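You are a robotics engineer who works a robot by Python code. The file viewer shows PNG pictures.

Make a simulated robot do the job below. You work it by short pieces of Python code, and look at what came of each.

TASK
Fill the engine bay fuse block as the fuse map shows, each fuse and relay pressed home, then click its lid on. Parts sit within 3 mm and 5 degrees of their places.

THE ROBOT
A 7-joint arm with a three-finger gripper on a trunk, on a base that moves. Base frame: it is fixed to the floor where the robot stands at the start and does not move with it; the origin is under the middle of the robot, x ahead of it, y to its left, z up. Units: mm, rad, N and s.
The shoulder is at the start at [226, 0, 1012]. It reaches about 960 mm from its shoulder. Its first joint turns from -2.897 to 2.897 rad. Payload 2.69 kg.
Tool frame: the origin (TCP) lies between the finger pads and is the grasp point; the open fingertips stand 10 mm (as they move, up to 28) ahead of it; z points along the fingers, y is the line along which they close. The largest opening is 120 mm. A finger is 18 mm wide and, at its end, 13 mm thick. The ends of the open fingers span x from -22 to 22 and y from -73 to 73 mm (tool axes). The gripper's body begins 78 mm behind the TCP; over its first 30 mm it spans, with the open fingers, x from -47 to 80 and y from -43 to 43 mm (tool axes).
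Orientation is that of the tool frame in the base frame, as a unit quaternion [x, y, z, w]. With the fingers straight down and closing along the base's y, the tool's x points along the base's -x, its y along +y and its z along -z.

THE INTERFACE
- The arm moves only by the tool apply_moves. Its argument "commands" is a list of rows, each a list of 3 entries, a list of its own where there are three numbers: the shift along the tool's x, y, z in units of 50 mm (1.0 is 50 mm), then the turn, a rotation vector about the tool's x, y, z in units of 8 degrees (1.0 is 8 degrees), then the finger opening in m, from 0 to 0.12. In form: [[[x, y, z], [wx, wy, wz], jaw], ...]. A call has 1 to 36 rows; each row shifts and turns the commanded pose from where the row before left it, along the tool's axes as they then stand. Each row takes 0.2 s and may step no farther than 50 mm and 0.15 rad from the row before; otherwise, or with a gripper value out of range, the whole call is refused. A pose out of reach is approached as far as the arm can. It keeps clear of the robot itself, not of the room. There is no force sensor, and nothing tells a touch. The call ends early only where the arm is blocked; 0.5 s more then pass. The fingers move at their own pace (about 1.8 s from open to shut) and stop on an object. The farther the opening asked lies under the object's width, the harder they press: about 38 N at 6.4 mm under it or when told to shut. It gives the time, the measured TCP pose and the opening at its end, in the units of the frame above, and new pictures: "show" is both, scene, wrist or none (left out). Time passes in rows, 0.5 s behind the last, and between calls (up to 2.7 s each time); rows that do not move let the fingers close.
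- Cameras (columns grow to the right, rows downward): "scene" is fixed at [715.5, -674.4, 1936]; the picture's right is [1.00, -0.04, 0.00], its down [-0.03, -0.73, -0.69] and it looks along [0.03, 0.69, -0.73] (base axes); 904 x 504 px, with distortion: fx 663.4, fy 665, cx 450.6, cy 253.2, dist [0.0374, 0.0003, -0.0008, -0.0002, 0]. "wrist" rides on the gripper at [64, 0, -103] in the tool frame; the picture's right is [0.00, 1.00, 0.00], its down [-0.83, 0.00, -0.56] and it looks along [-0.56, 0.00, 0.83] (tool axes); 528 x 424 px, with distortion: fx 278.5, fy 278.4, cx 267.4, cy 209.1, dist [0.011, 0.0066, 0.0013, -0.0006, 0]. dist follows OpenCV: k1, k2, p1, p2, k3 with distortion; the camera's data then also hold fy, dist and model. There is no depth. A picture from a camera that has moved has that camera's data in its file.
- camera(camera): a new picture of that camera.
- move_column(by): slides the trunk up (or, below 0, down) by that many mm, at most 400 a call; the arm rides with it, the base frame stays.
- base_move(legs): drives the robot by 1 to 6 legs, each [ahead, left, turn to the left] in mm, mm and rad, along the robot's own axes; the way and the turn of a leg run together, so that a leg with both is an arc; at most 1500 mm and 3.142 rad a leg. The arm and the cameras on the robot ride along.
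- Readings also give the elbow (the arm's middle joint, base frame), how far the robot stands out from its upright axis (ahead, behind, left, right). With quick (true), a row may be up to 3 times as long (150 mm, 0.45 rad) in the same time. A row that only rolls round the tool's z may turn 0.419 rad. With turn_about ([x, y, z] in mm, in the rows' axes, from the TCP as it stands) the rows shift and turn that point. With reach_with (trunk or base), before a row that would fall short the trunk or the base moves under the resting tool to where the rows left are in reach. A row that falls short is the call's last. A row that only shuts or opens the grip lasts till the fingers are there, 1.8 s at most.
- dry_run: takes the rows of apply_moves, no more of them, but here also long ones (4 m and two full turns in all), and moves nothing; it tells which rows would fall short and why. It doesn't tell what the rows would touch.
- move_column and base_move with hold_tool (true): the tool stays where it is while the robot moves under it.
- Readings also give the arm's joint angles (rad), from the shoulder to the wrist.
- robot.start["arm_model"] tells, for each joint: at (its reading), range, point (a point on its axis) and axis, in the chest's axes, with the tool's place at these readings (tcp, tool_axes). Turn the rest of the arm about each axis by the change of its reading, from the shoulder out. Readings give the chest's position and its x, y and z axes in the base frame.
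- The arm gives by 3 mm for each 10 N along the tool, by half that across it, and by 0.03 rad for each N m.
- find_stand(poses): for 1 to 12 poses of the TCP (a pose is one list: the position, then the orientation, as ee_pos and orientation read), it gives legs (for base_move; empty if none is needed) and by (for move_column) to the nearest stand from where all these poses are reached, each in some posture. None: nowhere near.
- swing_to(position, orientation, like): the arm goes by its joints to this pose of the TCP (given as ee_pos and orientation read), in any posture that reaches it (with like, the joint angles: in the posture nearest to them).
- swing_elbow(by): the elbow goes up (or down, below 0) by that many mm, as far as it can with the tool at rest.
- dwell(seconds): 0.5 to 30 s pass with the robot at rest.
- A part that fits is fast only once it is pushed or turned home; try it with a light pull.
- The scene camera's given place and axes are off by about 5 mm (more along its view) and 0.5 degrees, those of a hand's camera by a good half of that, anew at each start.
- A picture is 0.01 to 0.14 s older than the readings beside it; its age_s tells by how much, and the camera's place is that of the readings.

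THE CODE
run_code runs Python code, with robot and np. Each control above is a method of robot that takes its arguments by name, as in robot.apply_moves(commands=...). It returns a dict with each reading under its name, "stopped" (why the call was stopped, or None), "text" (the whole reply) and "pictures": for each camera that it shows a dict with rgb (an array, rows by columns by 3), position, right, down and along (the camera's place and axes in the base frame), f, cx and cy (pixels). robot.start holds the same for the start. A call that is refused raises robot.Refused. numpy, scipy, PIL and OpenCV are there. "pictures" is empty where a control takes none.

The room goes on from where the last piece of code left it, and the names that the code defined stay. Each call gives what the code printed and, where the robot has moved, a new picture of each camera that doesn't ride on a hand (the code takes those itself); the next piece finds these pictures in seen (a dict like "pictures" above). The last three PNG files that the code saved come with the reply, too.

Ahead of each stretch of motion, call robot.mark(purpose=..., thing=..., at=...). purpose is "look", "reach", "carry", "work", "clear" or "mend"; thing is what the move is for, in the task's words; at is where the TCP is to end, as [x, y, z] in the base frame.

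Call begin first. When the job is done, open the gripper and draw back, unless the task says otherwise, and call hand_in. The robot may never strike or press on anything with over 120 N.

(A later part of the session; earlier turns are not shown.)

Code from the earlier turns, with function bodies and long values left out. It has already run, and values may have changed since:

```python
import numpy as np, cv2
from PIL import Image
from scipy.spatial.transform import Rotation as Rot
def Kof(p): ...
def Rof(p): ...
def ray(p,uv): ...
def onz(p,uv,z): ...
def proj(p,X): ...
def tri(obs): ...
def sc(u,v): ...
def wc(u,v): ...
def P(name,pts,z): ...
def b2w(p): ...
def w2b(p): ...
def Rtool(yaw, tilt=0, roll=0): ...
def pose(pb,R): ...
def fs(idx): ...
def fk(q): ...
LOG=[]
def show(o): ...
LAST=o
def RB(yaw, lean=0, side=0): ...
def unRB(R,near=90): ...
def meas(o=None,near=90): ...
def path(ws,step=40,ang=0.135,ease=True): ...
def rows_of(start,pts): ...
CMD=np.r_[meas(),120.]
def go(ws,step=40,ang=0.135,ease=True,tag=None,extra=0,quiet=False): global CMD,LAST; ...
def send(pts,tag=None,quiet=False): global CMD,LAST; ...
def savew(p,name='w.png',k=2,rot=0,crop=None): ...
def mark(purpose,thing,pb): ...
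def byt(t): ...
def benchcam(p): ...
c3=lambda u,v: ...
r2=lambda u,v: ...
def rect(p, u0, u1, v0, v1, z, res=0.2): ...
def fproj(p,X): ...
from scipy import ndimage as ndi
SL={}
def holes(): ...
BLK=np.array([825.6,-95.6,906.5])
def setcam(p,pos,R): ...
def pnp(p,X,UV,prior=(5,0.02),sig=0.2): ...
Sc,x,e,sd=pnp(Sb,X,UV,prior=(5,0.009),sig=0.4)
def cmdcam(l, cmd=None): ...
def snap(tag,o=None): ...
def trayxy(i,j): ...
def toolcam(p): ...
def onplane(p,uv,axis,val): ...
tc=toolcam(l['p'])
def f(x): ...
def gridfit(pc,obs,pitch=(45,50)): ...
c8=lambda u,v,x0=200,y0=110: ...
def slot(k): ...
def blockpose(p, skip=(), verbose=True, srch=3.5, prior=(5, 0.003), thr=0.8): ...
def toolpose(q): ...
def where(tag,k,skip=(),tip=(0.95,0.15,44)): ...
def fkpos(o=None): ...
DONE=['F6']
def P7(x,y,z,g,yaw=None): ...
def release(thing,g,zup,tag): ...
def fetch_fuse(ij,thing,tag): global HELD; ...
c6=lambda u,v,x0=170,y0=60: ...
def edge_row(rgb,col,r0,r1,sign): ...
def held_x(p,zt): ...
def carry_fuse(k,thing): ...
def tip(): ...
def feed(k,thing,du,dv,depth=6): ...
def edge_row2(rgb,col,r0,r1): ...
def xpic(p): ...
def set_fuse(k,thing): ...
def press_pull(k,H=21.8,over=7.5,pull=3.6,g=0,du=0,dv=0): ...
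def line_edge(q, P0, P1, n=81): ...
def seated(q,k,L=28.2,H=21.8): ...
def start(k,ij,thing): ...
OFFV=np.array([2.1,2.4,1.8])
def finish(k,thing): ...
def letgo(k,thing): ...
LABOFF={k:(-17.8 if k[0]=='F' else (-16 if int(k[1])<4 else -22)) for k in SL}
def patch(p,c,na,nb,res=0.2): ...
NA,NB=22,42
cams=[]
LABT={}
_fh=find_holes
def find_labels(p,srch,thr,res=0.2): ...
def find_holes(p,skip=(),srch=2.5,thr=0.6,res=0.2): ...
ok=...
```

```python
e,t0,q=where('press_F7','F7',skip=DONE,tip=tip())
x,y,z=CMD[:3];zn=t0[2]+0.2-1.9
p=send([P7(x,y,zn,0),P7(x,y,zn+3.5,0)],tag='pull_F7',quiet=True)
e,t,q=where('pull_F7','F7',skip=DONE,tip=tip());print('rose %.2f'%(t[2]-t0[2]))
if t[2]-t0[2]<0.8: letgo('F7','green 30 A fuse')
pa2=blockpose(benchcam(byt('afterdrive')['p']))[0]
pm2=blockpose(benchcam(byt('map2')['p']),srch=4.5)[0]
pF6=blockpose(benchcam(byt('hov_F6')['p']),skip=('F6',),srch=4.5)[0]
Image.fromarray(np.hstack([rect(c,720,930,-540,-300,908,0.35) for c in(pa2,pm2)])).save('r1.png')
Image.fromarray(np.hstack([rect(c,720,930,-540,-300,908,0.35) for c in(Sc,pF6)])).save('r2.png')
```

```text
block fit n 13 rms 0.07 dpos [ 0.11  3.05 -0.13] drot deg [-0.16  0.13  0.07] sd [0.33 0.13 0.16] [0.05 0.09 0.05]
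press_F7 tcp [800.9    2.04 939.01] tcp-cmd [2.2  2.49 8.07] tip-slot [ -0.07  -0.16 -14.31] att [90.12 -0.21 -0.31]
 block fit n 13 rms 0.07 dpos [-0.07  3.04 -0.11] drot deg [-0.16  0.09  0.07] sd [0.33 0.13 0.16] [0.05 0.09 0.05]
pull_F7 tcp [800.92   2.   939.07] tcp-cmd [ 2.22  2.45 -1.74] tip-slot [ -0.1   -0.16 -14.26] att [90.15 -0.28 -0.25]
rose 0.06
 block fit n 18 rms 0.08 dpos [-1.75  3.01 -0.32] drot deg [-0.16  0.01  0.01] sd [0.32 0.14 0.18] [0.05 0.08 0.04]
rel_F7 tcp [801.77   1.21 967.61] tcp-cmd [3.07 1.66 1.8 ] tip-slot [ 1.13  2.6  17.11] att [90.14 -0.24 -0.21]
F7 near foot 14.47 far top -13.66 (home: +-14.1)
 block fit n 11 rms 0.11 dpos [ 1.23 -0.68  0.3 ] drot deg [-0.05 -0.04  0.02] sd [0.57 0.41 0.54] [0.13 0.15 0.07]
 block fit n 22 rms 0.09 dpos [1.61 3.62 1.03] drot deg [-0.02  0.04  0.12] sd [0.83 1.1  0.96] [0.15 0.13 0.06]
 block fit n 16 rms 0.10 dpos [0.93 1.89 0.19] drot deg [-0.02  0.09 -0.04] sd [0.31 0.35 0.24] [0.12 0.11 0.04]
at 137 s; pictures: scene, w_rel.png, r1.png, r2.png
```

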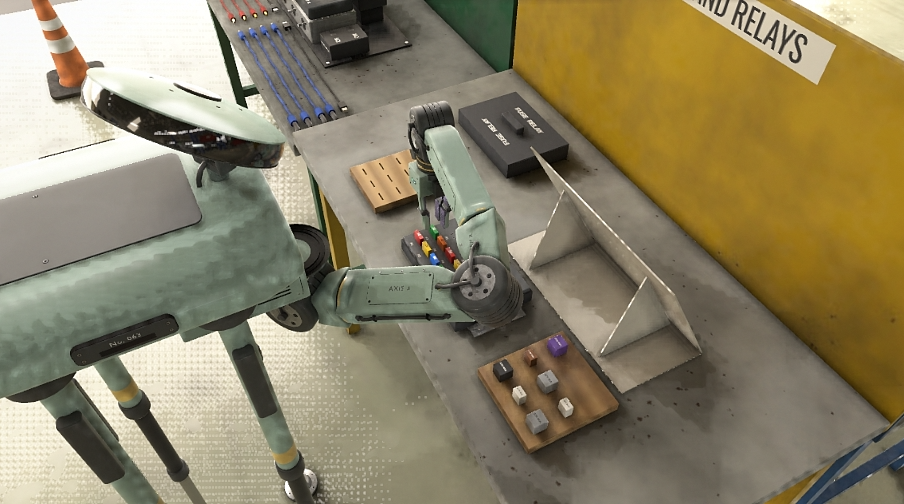

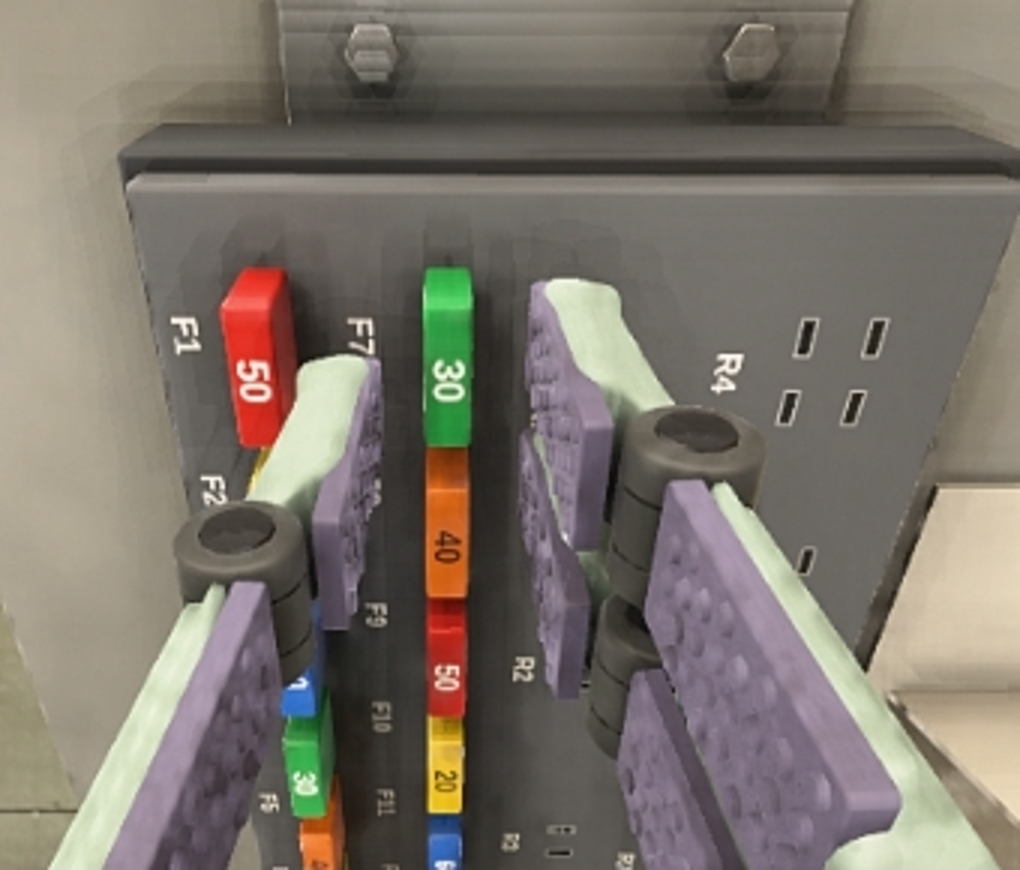

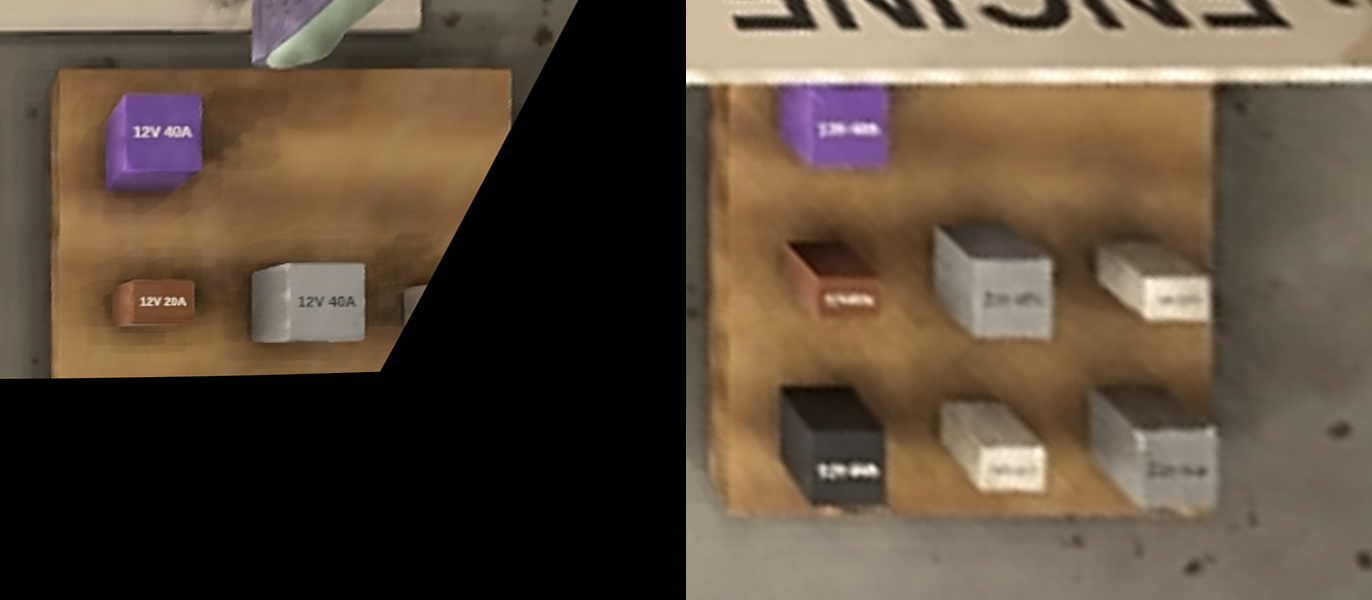

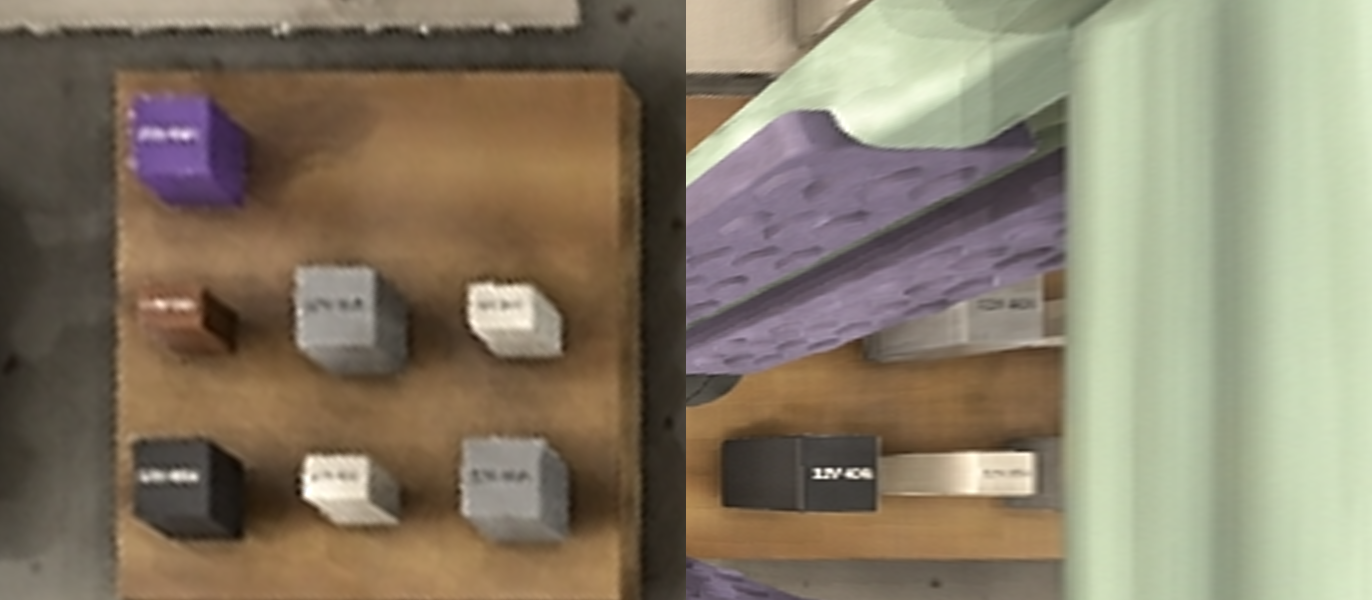

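```python
RT=np.array([824.2,-414.4])   # block frame, middle relay
REL={'greyA':(0,0),'brown':(0,1),'whiteA':(0,-1),'black':(-1,1),'whiteB':(-1,0),'greyB':(-1,-1),'purple':(1,1)}
def relxy(n): return RT+np.array(REL[n])*(60,58)
x,y=relxy('greyA')-OFFV[:2]
x0,y0,z0=CMD[:3]
W=[P7(x0+2,y0-45,z0+8,30),P7(x-3,y+60,974,42),P7(x,y+6,962,42),P7(x,y,948,42)]
d=robot.dry_run(commands=rows_of(CMD,path([CMD]+W,step=44)));print(d['text'])
mark('reach','grey relay',(x,y,916))
p=go(W,step=44,tag='hov_r1');show(LAST);savew(p,'w2.png',k=3)
```

```text
every row is in reach
t 140.1 n 12 stopped None meas [ 823.82 -416.37  947.5    89.65   -0.12    0.19] err [ 1.72  0.43 -0.5  -0.25 -0.12  0.19] grip 41.7
t 140.1 stopped None | bench tcp [ 823.82 -416.37  947.5 ] grip 41.7
  yaw 89.65 tool z (bench) [  -0.21    0.34 -100.  ] q [1.684, 1.799, -1.295, 1.836, -1.269, 1.77, -1.349] elbow [ 475.89 -459.03 1103.9 ] chest [ 379.38 -109.71 1011.7 ]
at 140 s; pictures: scene, w2.png
```

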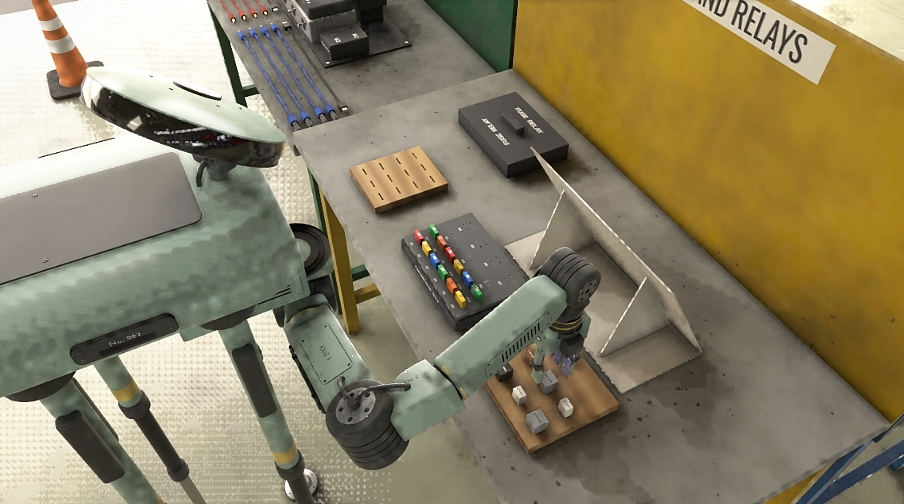

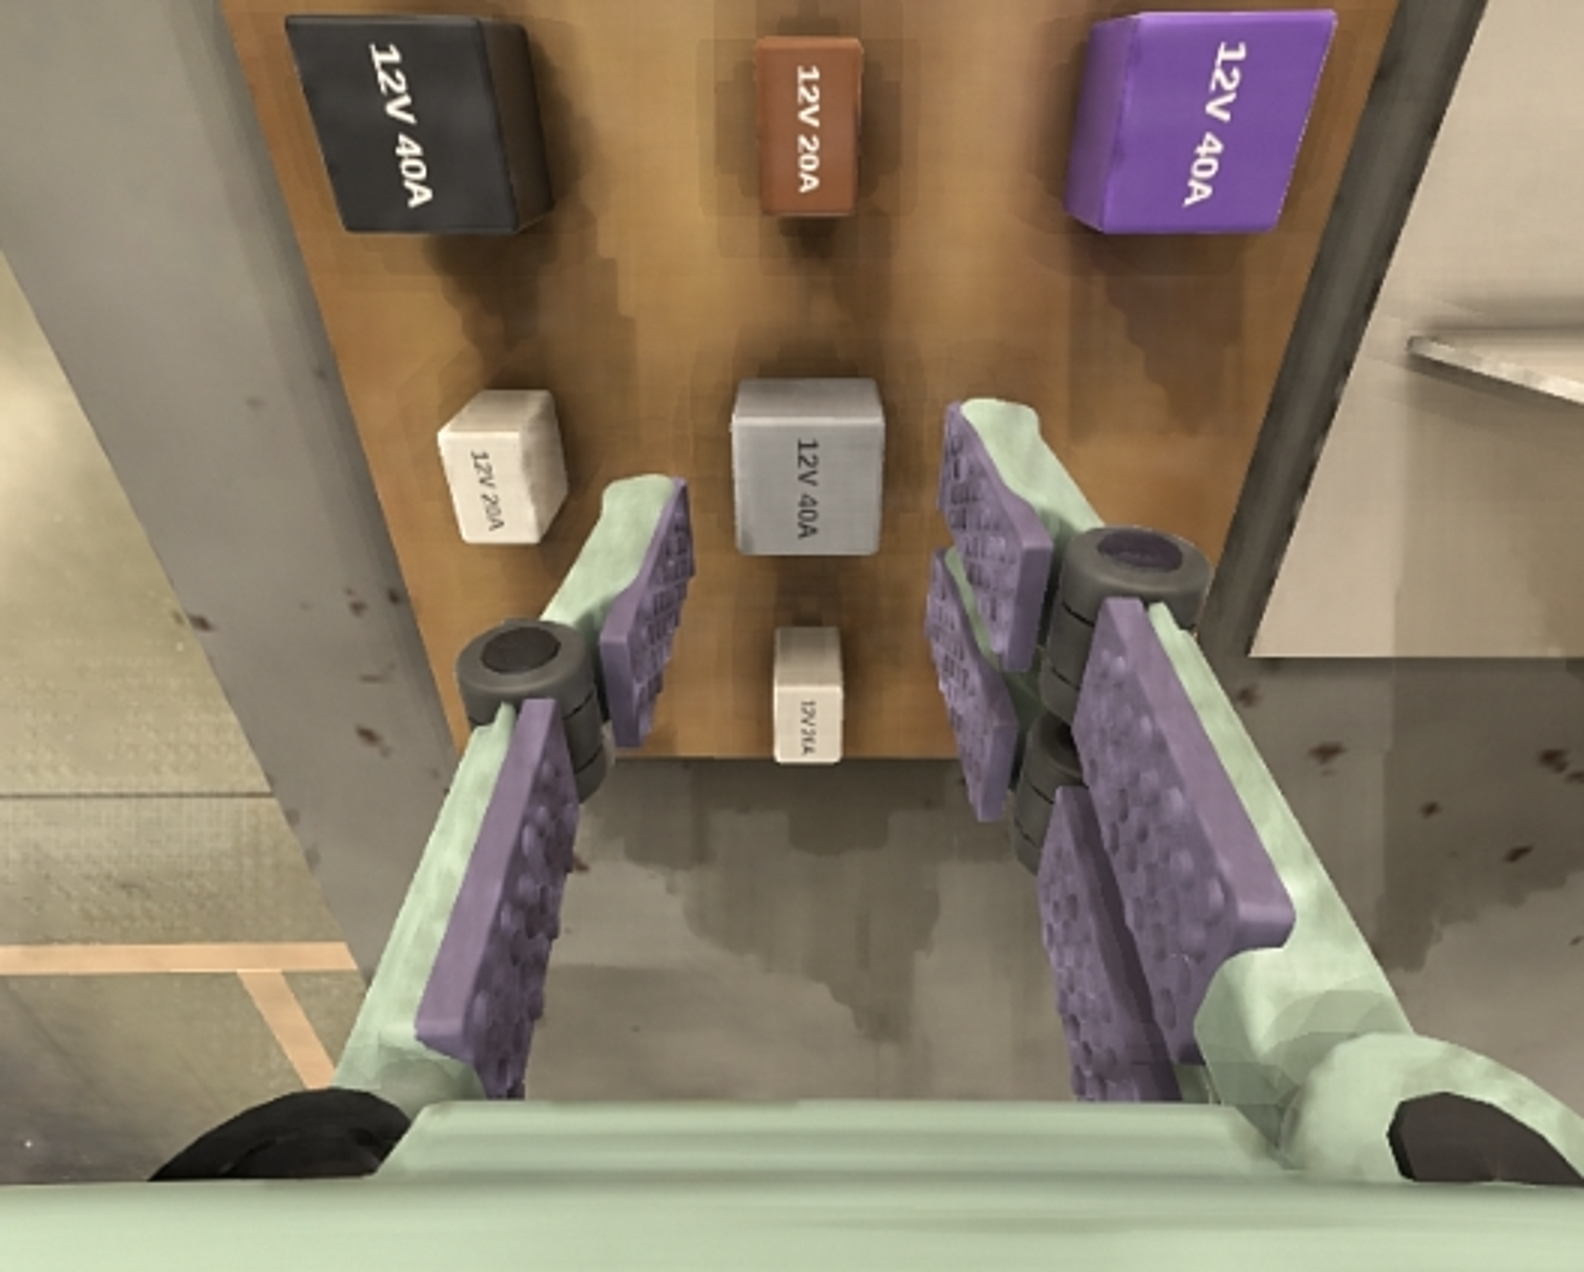

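```python
def corrcam(p):
    p=benchcam(p);Rz_=Rot.from_euler('z',-0.17,degrees=True).as_matrix()
    return setcam(p,BLK+Rz_@(p['position']-BLK)+(0,2.0,0.2),Rof(p)@Rz_.T@Rot.from_rotvec(np.radians([-0.14,0.12,0.05])).as_matrix().T)
ph=corrcam(byt('hov_r1')['p']);print(toolpose(ph)[0],toolpose(ph)[0]-CMD[:3],fkpos()-toolpose(ph)[0])
def fromrect(c,px,py): return fproj(c,[(930-0.35*py,-300-0.35*px,908)])[0]
for n,a,b in [('purple',(1215,127),(162,132)),('brown',(809,131),(163,301)),('greyA',(808,490),(326,302))]:
    print(n,tri([(ph,c3(*a)),(pa2,fromrect(pa2,*b))]))
for n,a,b in [('black',(402,129),(162,470)),('brown',(809,131),(163,300)),('greyA',(808,490),(326,299)),('whiteB',(486,492),(327,470)),('whiteA',(807,728),(493,299))]:
    print(n,tri([(ph,c3(*a)),(pm2,fromrect(pm2,*b))]))
corn={'black':[(286,17),(483,15),(516,234),(346,232)],'purple':[(1139,13),(1337,11),(1279,232),(1106,234)],'brown':[(755,38),(862,38),(857,215),(761,215)],'greyA':[(732,419),(885,419),(879,554),(738,554)],'whiteB':[(438,431),(522,431),(540,542),(463,542)],'whiteA':[(773,685),(843,685),(841,763),(776,763)]}
for z in(906,908):
  for n,c in corn.items():
    X=onz(ph,[c3(*a) for a in c],z);print(z,n,X.mean(0),'size u %.1f v %.1f'%((X[1,0]+X[2,0]-X[0,0]-X[3,0])/2,(X[0,1]+X[1,1]-X[2,1]-X[3,1])/2))
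  for n,b,i in [('greyA',(808,379),0),('whiteB',(515,390),0),('whiteA',(806,627),0)]:
    X=onz(ph,[c3(*a) for a in corn[n]],z);print('  foot',n,onplane(ph,[c3(*b)],1,X[:2,1].mean()))
  X=onz(ph,[c3(*a) for a in corn['purple']],z);print('  foot purple',onplane(ph,[c3(1066,211)],0,X[[0,3],0].mean()))
```

```text
[ 824.68 -414.18  949.54] [2.58 2.62 1.54] [-1.35 -3.65 -2.2 ]
purple (array([ 883.86, -356.91,  907.3 ]), [array([0.5, 0. ]), array([ 0. , -0.3])])
brown (array([ 824.23, -356.94,  908.57]), [array([ 0.8, -0.3]), array([-0.3, -0.7])])
greyA (array([ 824.04, -414.31,  907.9 ]), [array([ 0.5, -0.2]), array([-0.4, -0.5])])
black (array([ 763.77, -357.33,  906.32]), [array([1.2, 0.7]), array([-0.3,  0.1])])
brown (array([ 824.08, -357.4 ,  906.74]), [array([0.5, 0.7]), array([-0.2, -0. ])])
greyA (array([ 823.8 , -415.71,  905.31]), [array([0.1, 0.2]), array([-0., -0.])])
whiteB (array([ 761.91, -417.28,  903.2 ]), [array([0.3, 0.4]), array([-0.2, -0. ])])
whiteA (array([ 823.62, -474.92,  904.93]), [array([-0. ,  0.1]), array([-0., -0.])])
906 black [ 764.2  -357.42  906.  ] size u 27.1 v 27.5
906 purple [ 884.02 -357.34  906.  ] size u 27.2 v 27.8
906 brown [ 823.84 -357.2   906.  ] size u 15.1 v 22.6
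906 greyA [ 823.86 -415.25  906.  ] size u 27.7 v 27.5
906 whiteB [ 764.08 -415.08  906.  ] size u 15.1 v 22.6
906 whiteA [ 823.9  -473.14  906.  ] size u 15.3 v 23.0
  foot greyA [[ 823.76 -401.5   882.58]]
  foot whiteB [[ 763.94 -403.79  882.62]]
  foot whiteA [[ 823.34 -461.63  883.01]]
  foot purple [[ 870.44 -370.9   883.22]]
908 black [ 765.02 -357.31  908.  ] size u 26.8 v 27.1
908 purple [ 883.2  -357.24  908.  ] size u 26.8 v 27.5
908 brown [ 823.83 -357.1   908.  ] size u 14.9 v 22.2
908 greyA [ 823.86 -414.35  908.  ] size u 27.3 v 27.1
908 whiteB [ 764.9  -414.18  908.  ] size u 14.9 v 22.3
908 whiteA [ 823.9  -471.44  908.  ] size u 15.1 v 22.7
  foot greyA [[ 823.76 -400.79  884.9 ]]
  foot whiteB [[ 764.76 -403.04  884.94]]
  foot whiteA [[ 823.35 -460.09  885.33]]
  foot purple [[ 869.8  -370.61  885.54]]
at 140 s; pictures: none, as the robot has not moved
```

```python
RT=np.array([823.95,-415.2]);RZ=906.0;RH=23.4;ZGR=912.7
FKB=np.array([-1.35,-3.65,-2.2])
DIM={'mini':(27.5,27.5),'micro':(15.2,22.7)}
def kind(n): return 'micro' if n in('brown','whiteA','whiteB') else 'mini'
def edge_any(rgb,col,r0,r1,w=6):
    im=rgb[r0:r1,col-w:col+w+1].astype(float).mean(1)
    d=np.linalg.norm(np.diff(im,axis=0),axis=1);i=d.argmax();lo,hi=max(i-1,0),min(i+2,len(d));ww=d[lo:hi]
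    return r0+(ww*(np.arange(lo,hi)+.5)).sum()/ww.sum()
def xpic_r(p,n):
    L=DIM[kind(n)][1];out=[]
    for s,z in((1,HELD['zt']+RH),(-1,HELD['zt'])):
        r=fproj(tc,[(HELD['x']+s*L/2,0,z)])[0,1];r=edge_any(p['rgb'],270,int(r)-4,int(r)+6)
        out.append(onz(tc,[(270.4,r)],z)[0,0]-s*L/2)
    return np.array(out)
def gripped_relay(n,p):
    global HELD
    t=(fkpos()-FKB+toolpose(corrcam(p))[0])/2;T=relxy(n)
    HELD=dict(zt=t[2]-RZ,x=T[1]-t[1],n=n)
    print('gripped',LAST['grip_width'],LAST['stopped'],'true-cmd',t-CMD[:3],'du %.2f'%(T[0]-t[0]),'zt %.2f x %.2f'%(HELD['zt'],HELD['x']),'x by picture',xpic_r(p,n))
x,y=relxy('greyA')-OFFV[:2]
p=send([P7(x,y,932,42),P7(x,y,918,42),P7(x,y,ZGR,42),P7(x,y,ZGR,0)],tag='grip_R7',quiet=True)
gripped_relay('greyA',p);savew(p,'w1.png',k=5,crop=(140,60,410,290))
```

```text
gripped 27.9 None true-cmd [1.14 3.19 1.  ] du 0.96 zt 7.70 x -0.79 x by picture [-0.44 -0.33]
at 142 s; pictures: scene, w1.png
```

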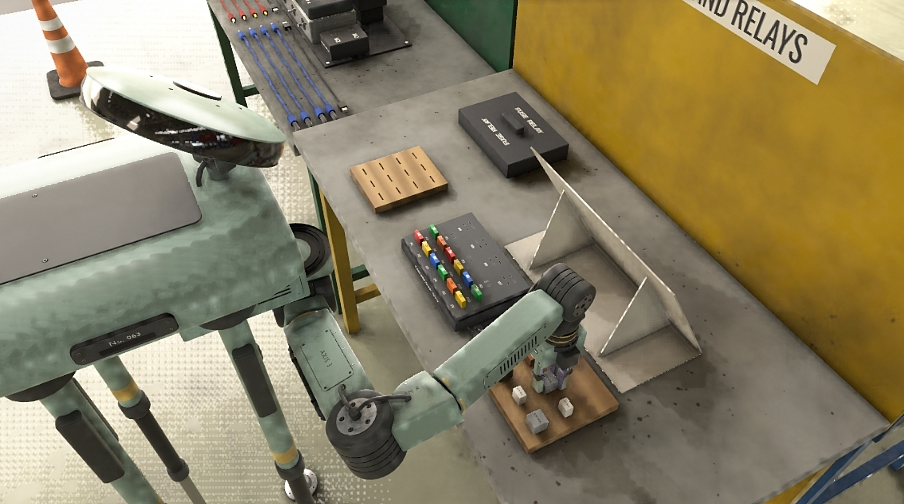

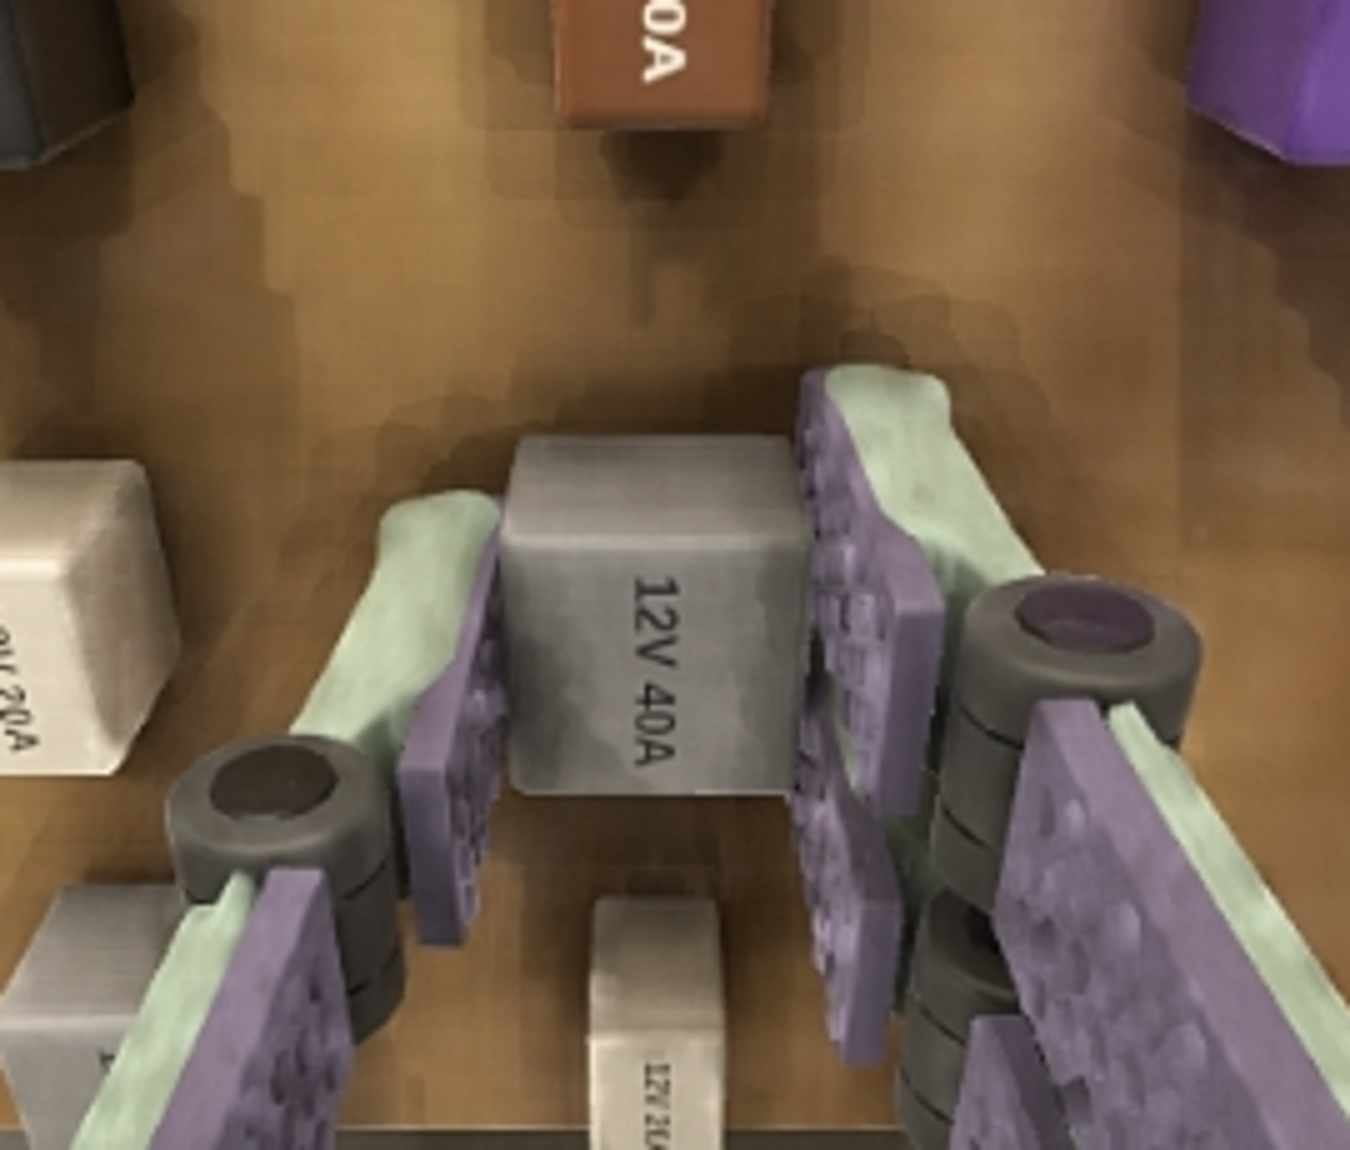

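```python
PIN=12.0
def tip(): return (HELD['x'],-0.15,HELD['zt']+RH+PIN)
HELD['x']=-0.5
def relay_path(k,ztop=976):
    x,y,z=CMD[:3]
    sx,sy=(slot(k)-OFFV)[:2]-(-0.15,HELD['x'])
    a=path([P7(x,y,936,0),P7(x,y+4,956,0),P7(x+(sx-x)*0.15,y+45,min(ztop,976),0),P7(sx-(sx-x)*0.08,sy-38,ztop,0),P7(sx,sy-2,ztop-5,0),P7(sx,sy,962,0)],step=44,ease=False)
    return np.r_[[P7(x,y,921,0),P7(x,y,936,0)],a],sx,sy
pts,sx,sy=relay_path('R7')
z0=906.5+tip()[2]-OFFV[2]
pts=np.r_[pts,[P7(sx,sy,z0+9,0),P7(sx,sy,z0+5,0)]]
print(robot.dry_run(commands=rows_of(CMD,pts))['text'])
mark('carry','grey relay',(sx,sy,z0-5))
p=send(pts,tag='hov_R7',quiet=True);print(xpic_r(p,'greyA'),LAST['stopped'])
e,t,q=where('hov_R7','R7',skip=DONE,tip=tip());savew(p,'w1.png',k=5,crop=(140,60,410,290))
s2=robot.camera(camera='scene')['pictures']['scene']['rgb'];Image.fromarray(s2[220:330,450:570]).resize((1080,990),Image.BICUBIC).save('s.png')
```

```text
every row is in reach
[-0.37 -0.25] None
 block fit n 8 rms 0.07 dpos [0.05 1.35 0.1 ] drot deg [-0.03  0.05  0.13] sd [0.46 0.44 0.27] [0.17 0.17 0.06]
hov_R7 tcp [ 882.57 -182.16  953.43] tcp-cmd [2.92 2.34 0.62] tip-slot [ 0.79 -0.01  3.82] att [89.8  -0.03  0.07]
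at 145 s; pictures: scene, w1.png, s.png
```

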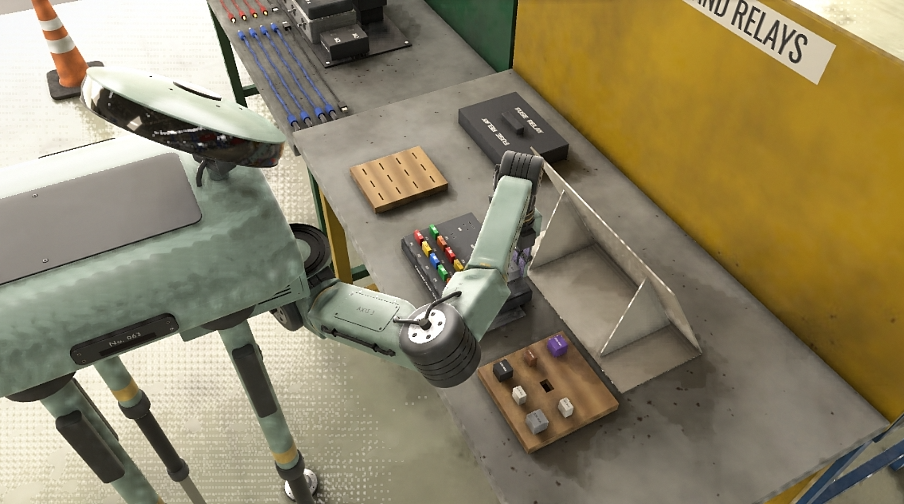

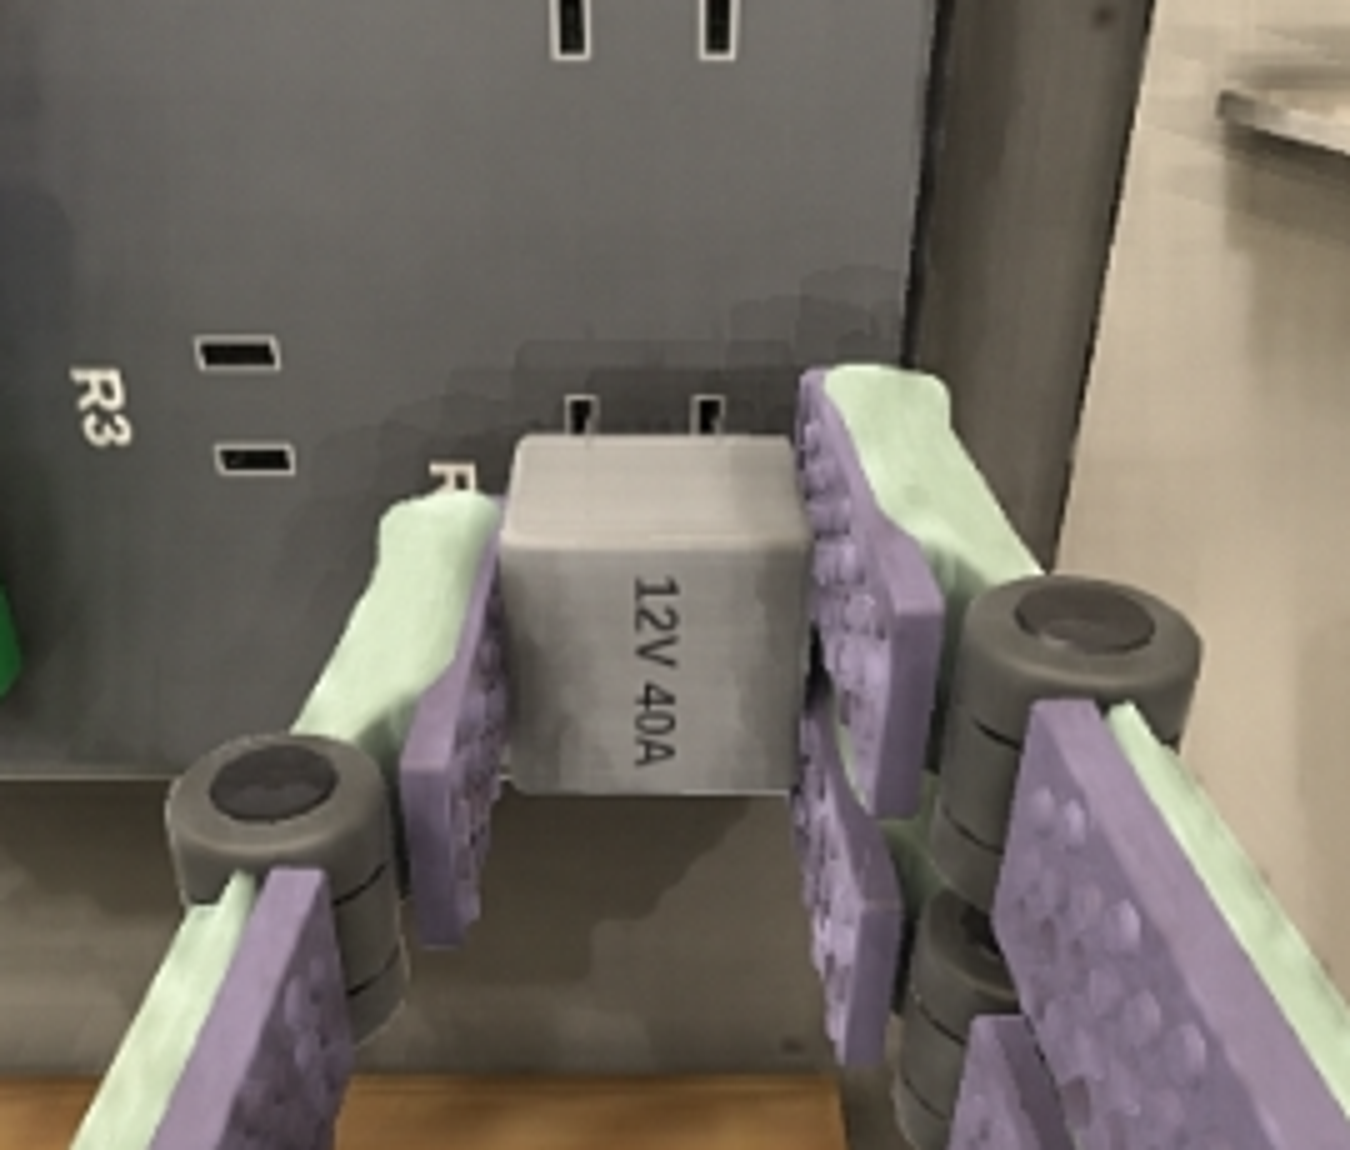

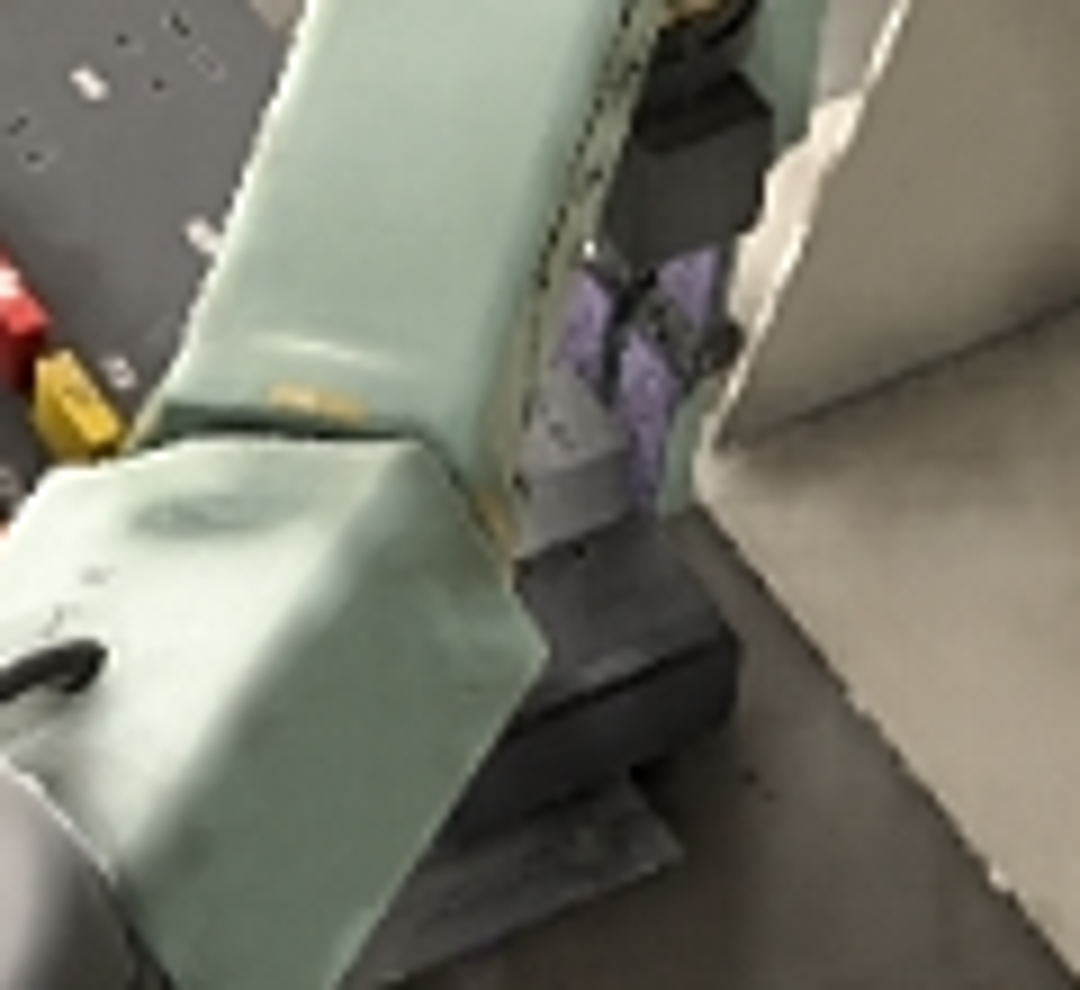

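```python
YAW=90.05
sx-=0.3
p=send([P7(sx,sy,z0+2,0),P7(sx,sy,z0-1.5,0),P7(sx,sy,z0-5.5,0)],tag='in_R7',quiet=True);print(xpic_r(p,'greyA'),LAST['stopped'])
e,t,q=where('in_R7','R7',skip=DONE,tip=tip());savew(p,'w1.png',k=4,crop=(140,60,410,290))
```

```text
[-0.4  -0.46] None
 block fit n 8 rms 0.05 dpos [1.05 1.66 0.75] drot deg [-0.03  0.03  0.02] sd [0.41 0.41 0.25] [0.17 0.17 0.05]
in_R7 tcp [ 881.59 -181.95  945.95] tcp-cmd [2.24 2.55 3.64] tip-slot [-0.12  0.21 -3.66] att [90.31  0.05  0.09]
at 146 s; pictures: scene, w1.png
```

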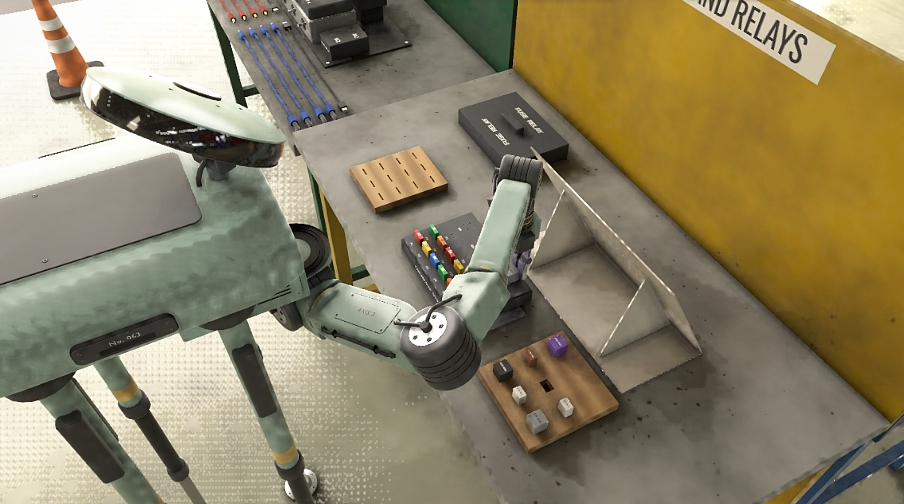

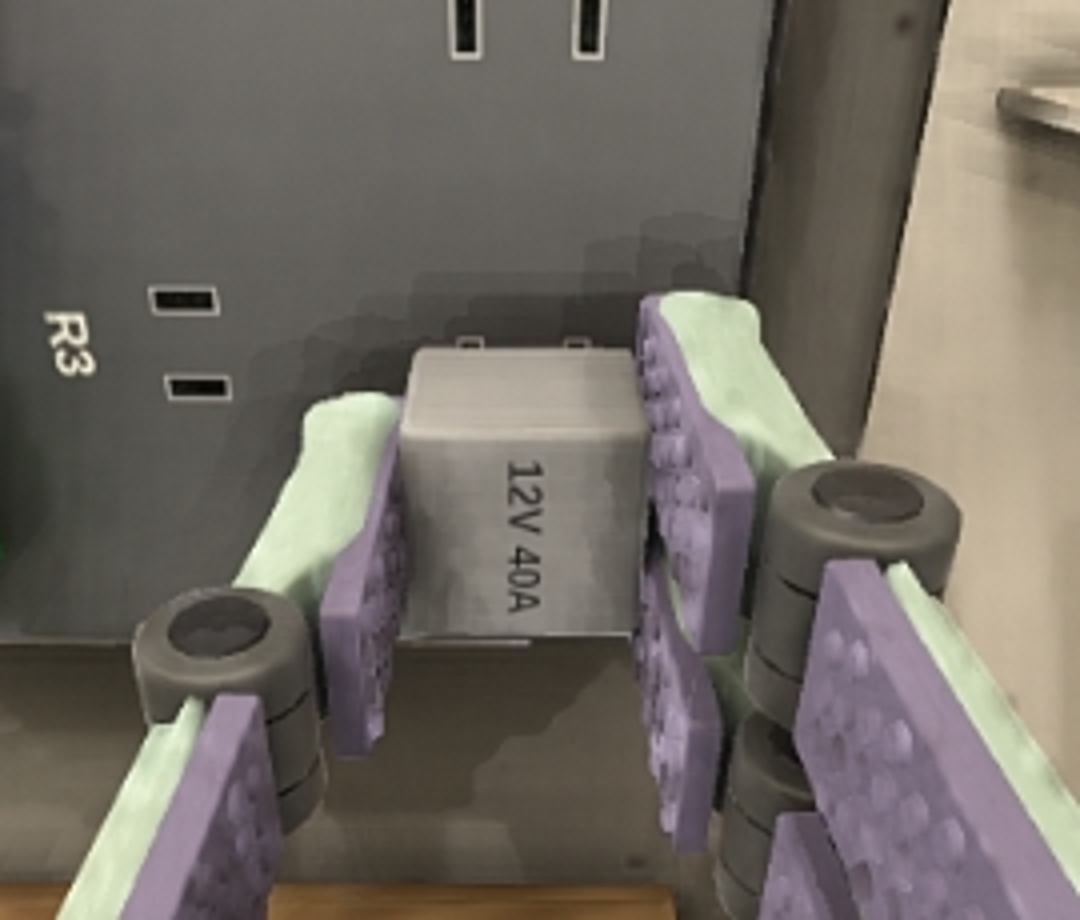

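```python
def finish_relay(k,thing,over=9.5):
    x,y,z=CMD[:3];zs=906.5+HELD['zt']+RH;zn=zs-1.9;n=HELD['n'];L=DIM[kind(n)][1]
    mark('work',thing,(x,y,zs))
    p=send([P7(x,y,zn+1,0),P7(x,y,zn-over/2,0),P7(x,y,zn-over,0)],tag='press_'+k,quiet=True)
    e,t0,q=where('press_'+k,k,skip=DONE,tip=tip());seated(q,k,L,RH);print(xpic_r(p,n),LAST['stopped'])
    if t0[2]-zs>1.6: savew(p,'w1.png',k=4,crop=(140,60,410,290));print('NOT HOME',k,t0[2]-zs);return False
    zn=t0[2]+0.2-1.9
    p=send([P7(x,y,zn,0),P7(x,y,zn+3.5,0)],tag='pull_'+k,quiet=True)
    e,t,q=where('pull_'+k,k,skip=DONE,tip=tip());print(k,'over seat %.2f, rose by %.2f under pull'%(t0[2]-zs,t[2]-t0[2]))
    savew(p,'w1.png',k=4,crop=(140,60,410,290))
    if t[2]-t0[2]>0.8: print('CAME LOOSE',k);return False
    return True
ok=finish_relay('R7','grey relay');print(ok)
```

```text
block fit n 8 rms 0.07 dpos [-1.    2.39 -0.29] drot deg [-0.03  0.04  0.03] sd [0.4  0.39 0.24] [0.17 0.17 0.05]
press_R7 tcp [ 881.61 -181.84  939.24] tcp-cmd [ 2.26  2.66 13.04] tip-slot [ -0.09   0.24 -10.36] att [90.34  0.06 -0.03]
R7 near foot 13.50 far top -14.50 (home: +-13.8)
[-0.43 -0.33] None
NOT HOME R7 1.635553241009461
False
at 147 s; pictures: scene, w1.png
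```

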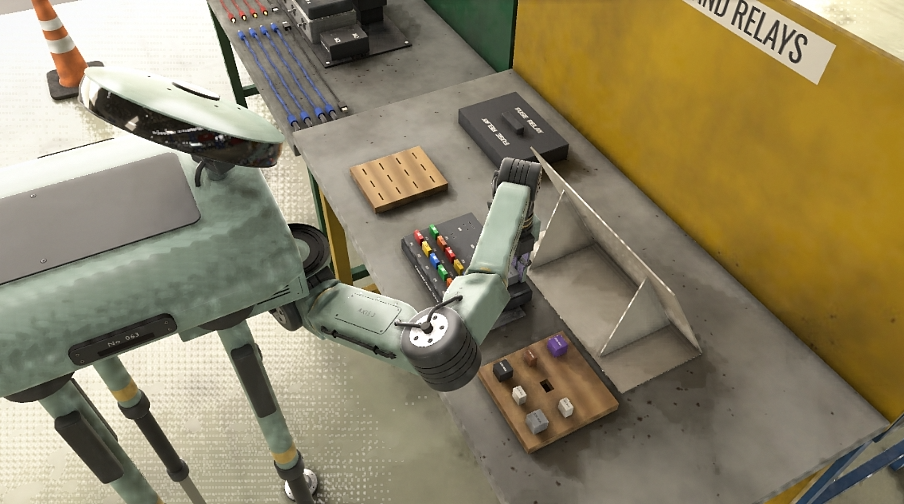

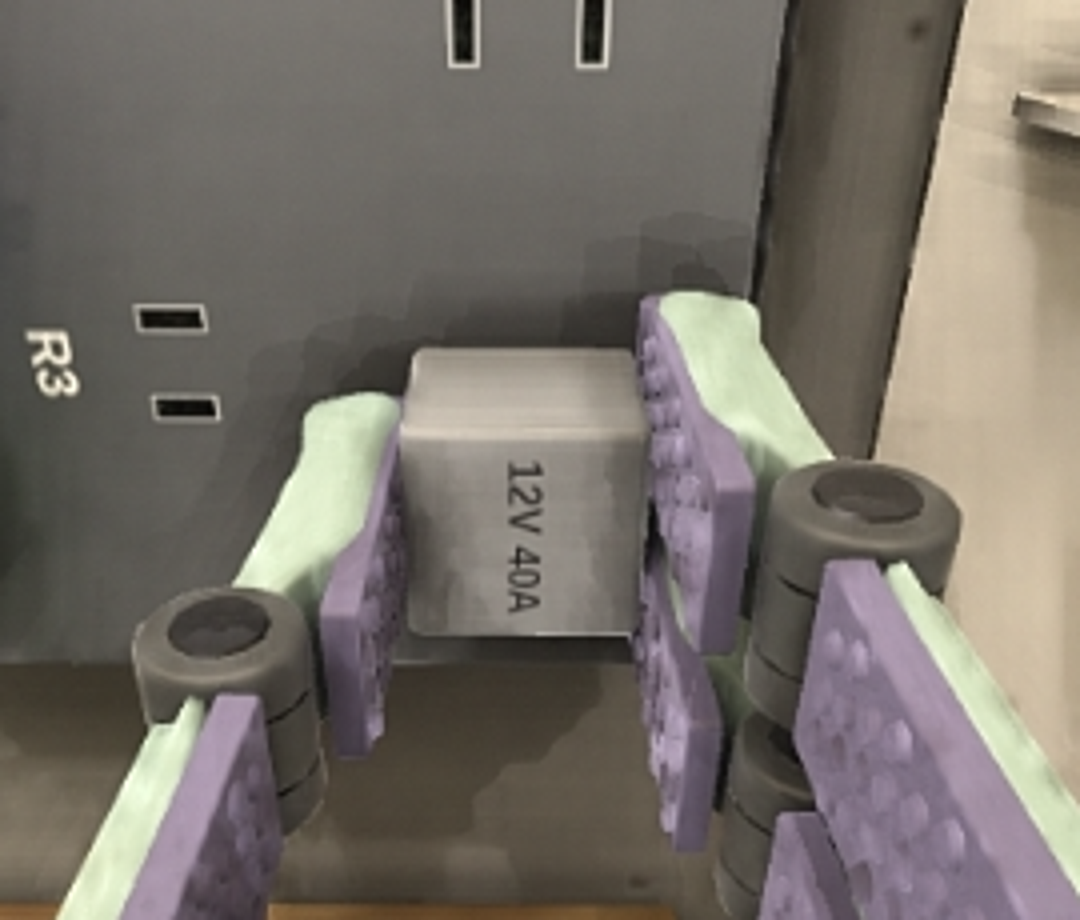

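```python
x,y,z=CMD[:3]
p=send([P7(x,y,z-4,0)],tag='press2_R7',quiet=True)
e,t0,q=where('press2_R7','R7',skip=DONE,tip=tip());seated(q,'R7',27.5,RH);print(xpic_r(p,'greyA'),LAST['stopped'],LAST['grip_width'])
```

```text
block fit n 8 rms 0.07 dpos [-0.1   0.95 -0.61] drot deg [-0.04  0.04  0.1 ] sd [0.4  0.39 0.24] [0.17 0.17 0.05]
press2_R7 tcp [ 881.54 -181.84  939.23] tcp-cmd [ 2.19  2.66 17.03] tip-slot [ -0.05   0.24 -10.37] att [90.34  0.2  -0.03]
R7 near foot 13.50 far top -14.50 (home: +-13.8)
[-0.43 -0.29] None 27.9
at 147 s; pictures: scene
```

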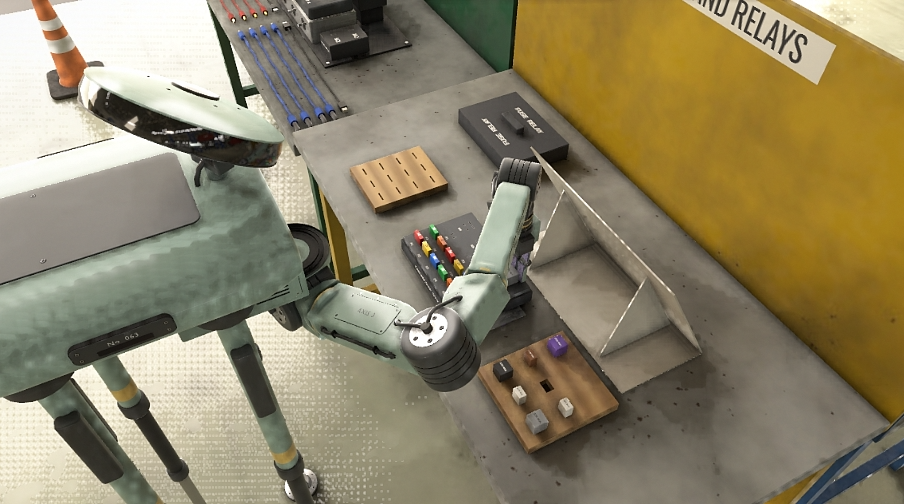

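```python
zn=t0[2]+0.2-1.9
p=send([P7(x,y,zn-5,0),P7(x,y,zn,0),P7(x,y,zn+3.8,0)],tag='pull_R7',quiet=True)
e,t,q=where('pull_R7','R7',skip=DONE,tip=tip());print('rose %.2f'%(t[2]-t0[2]),LAST['stopped'])
```

```text
block fit n 8 rms 0.06 dpos [-0.07  3.13 -0.16] drot deg [-0.03  0.04  0.13] sd [0.4  0.39 0.24] [0.16 0.17 0.05]
pull_R7 tcp [ 881.8  -181.84  939.28] tcp-cmd [ 2.45  2.66 -2.05] tip-slot [ -0.05   0.23 -10.32] att [90.32 -0.14 -0.04]
rose 0.05 None
at 148 s; pictures: scene
```

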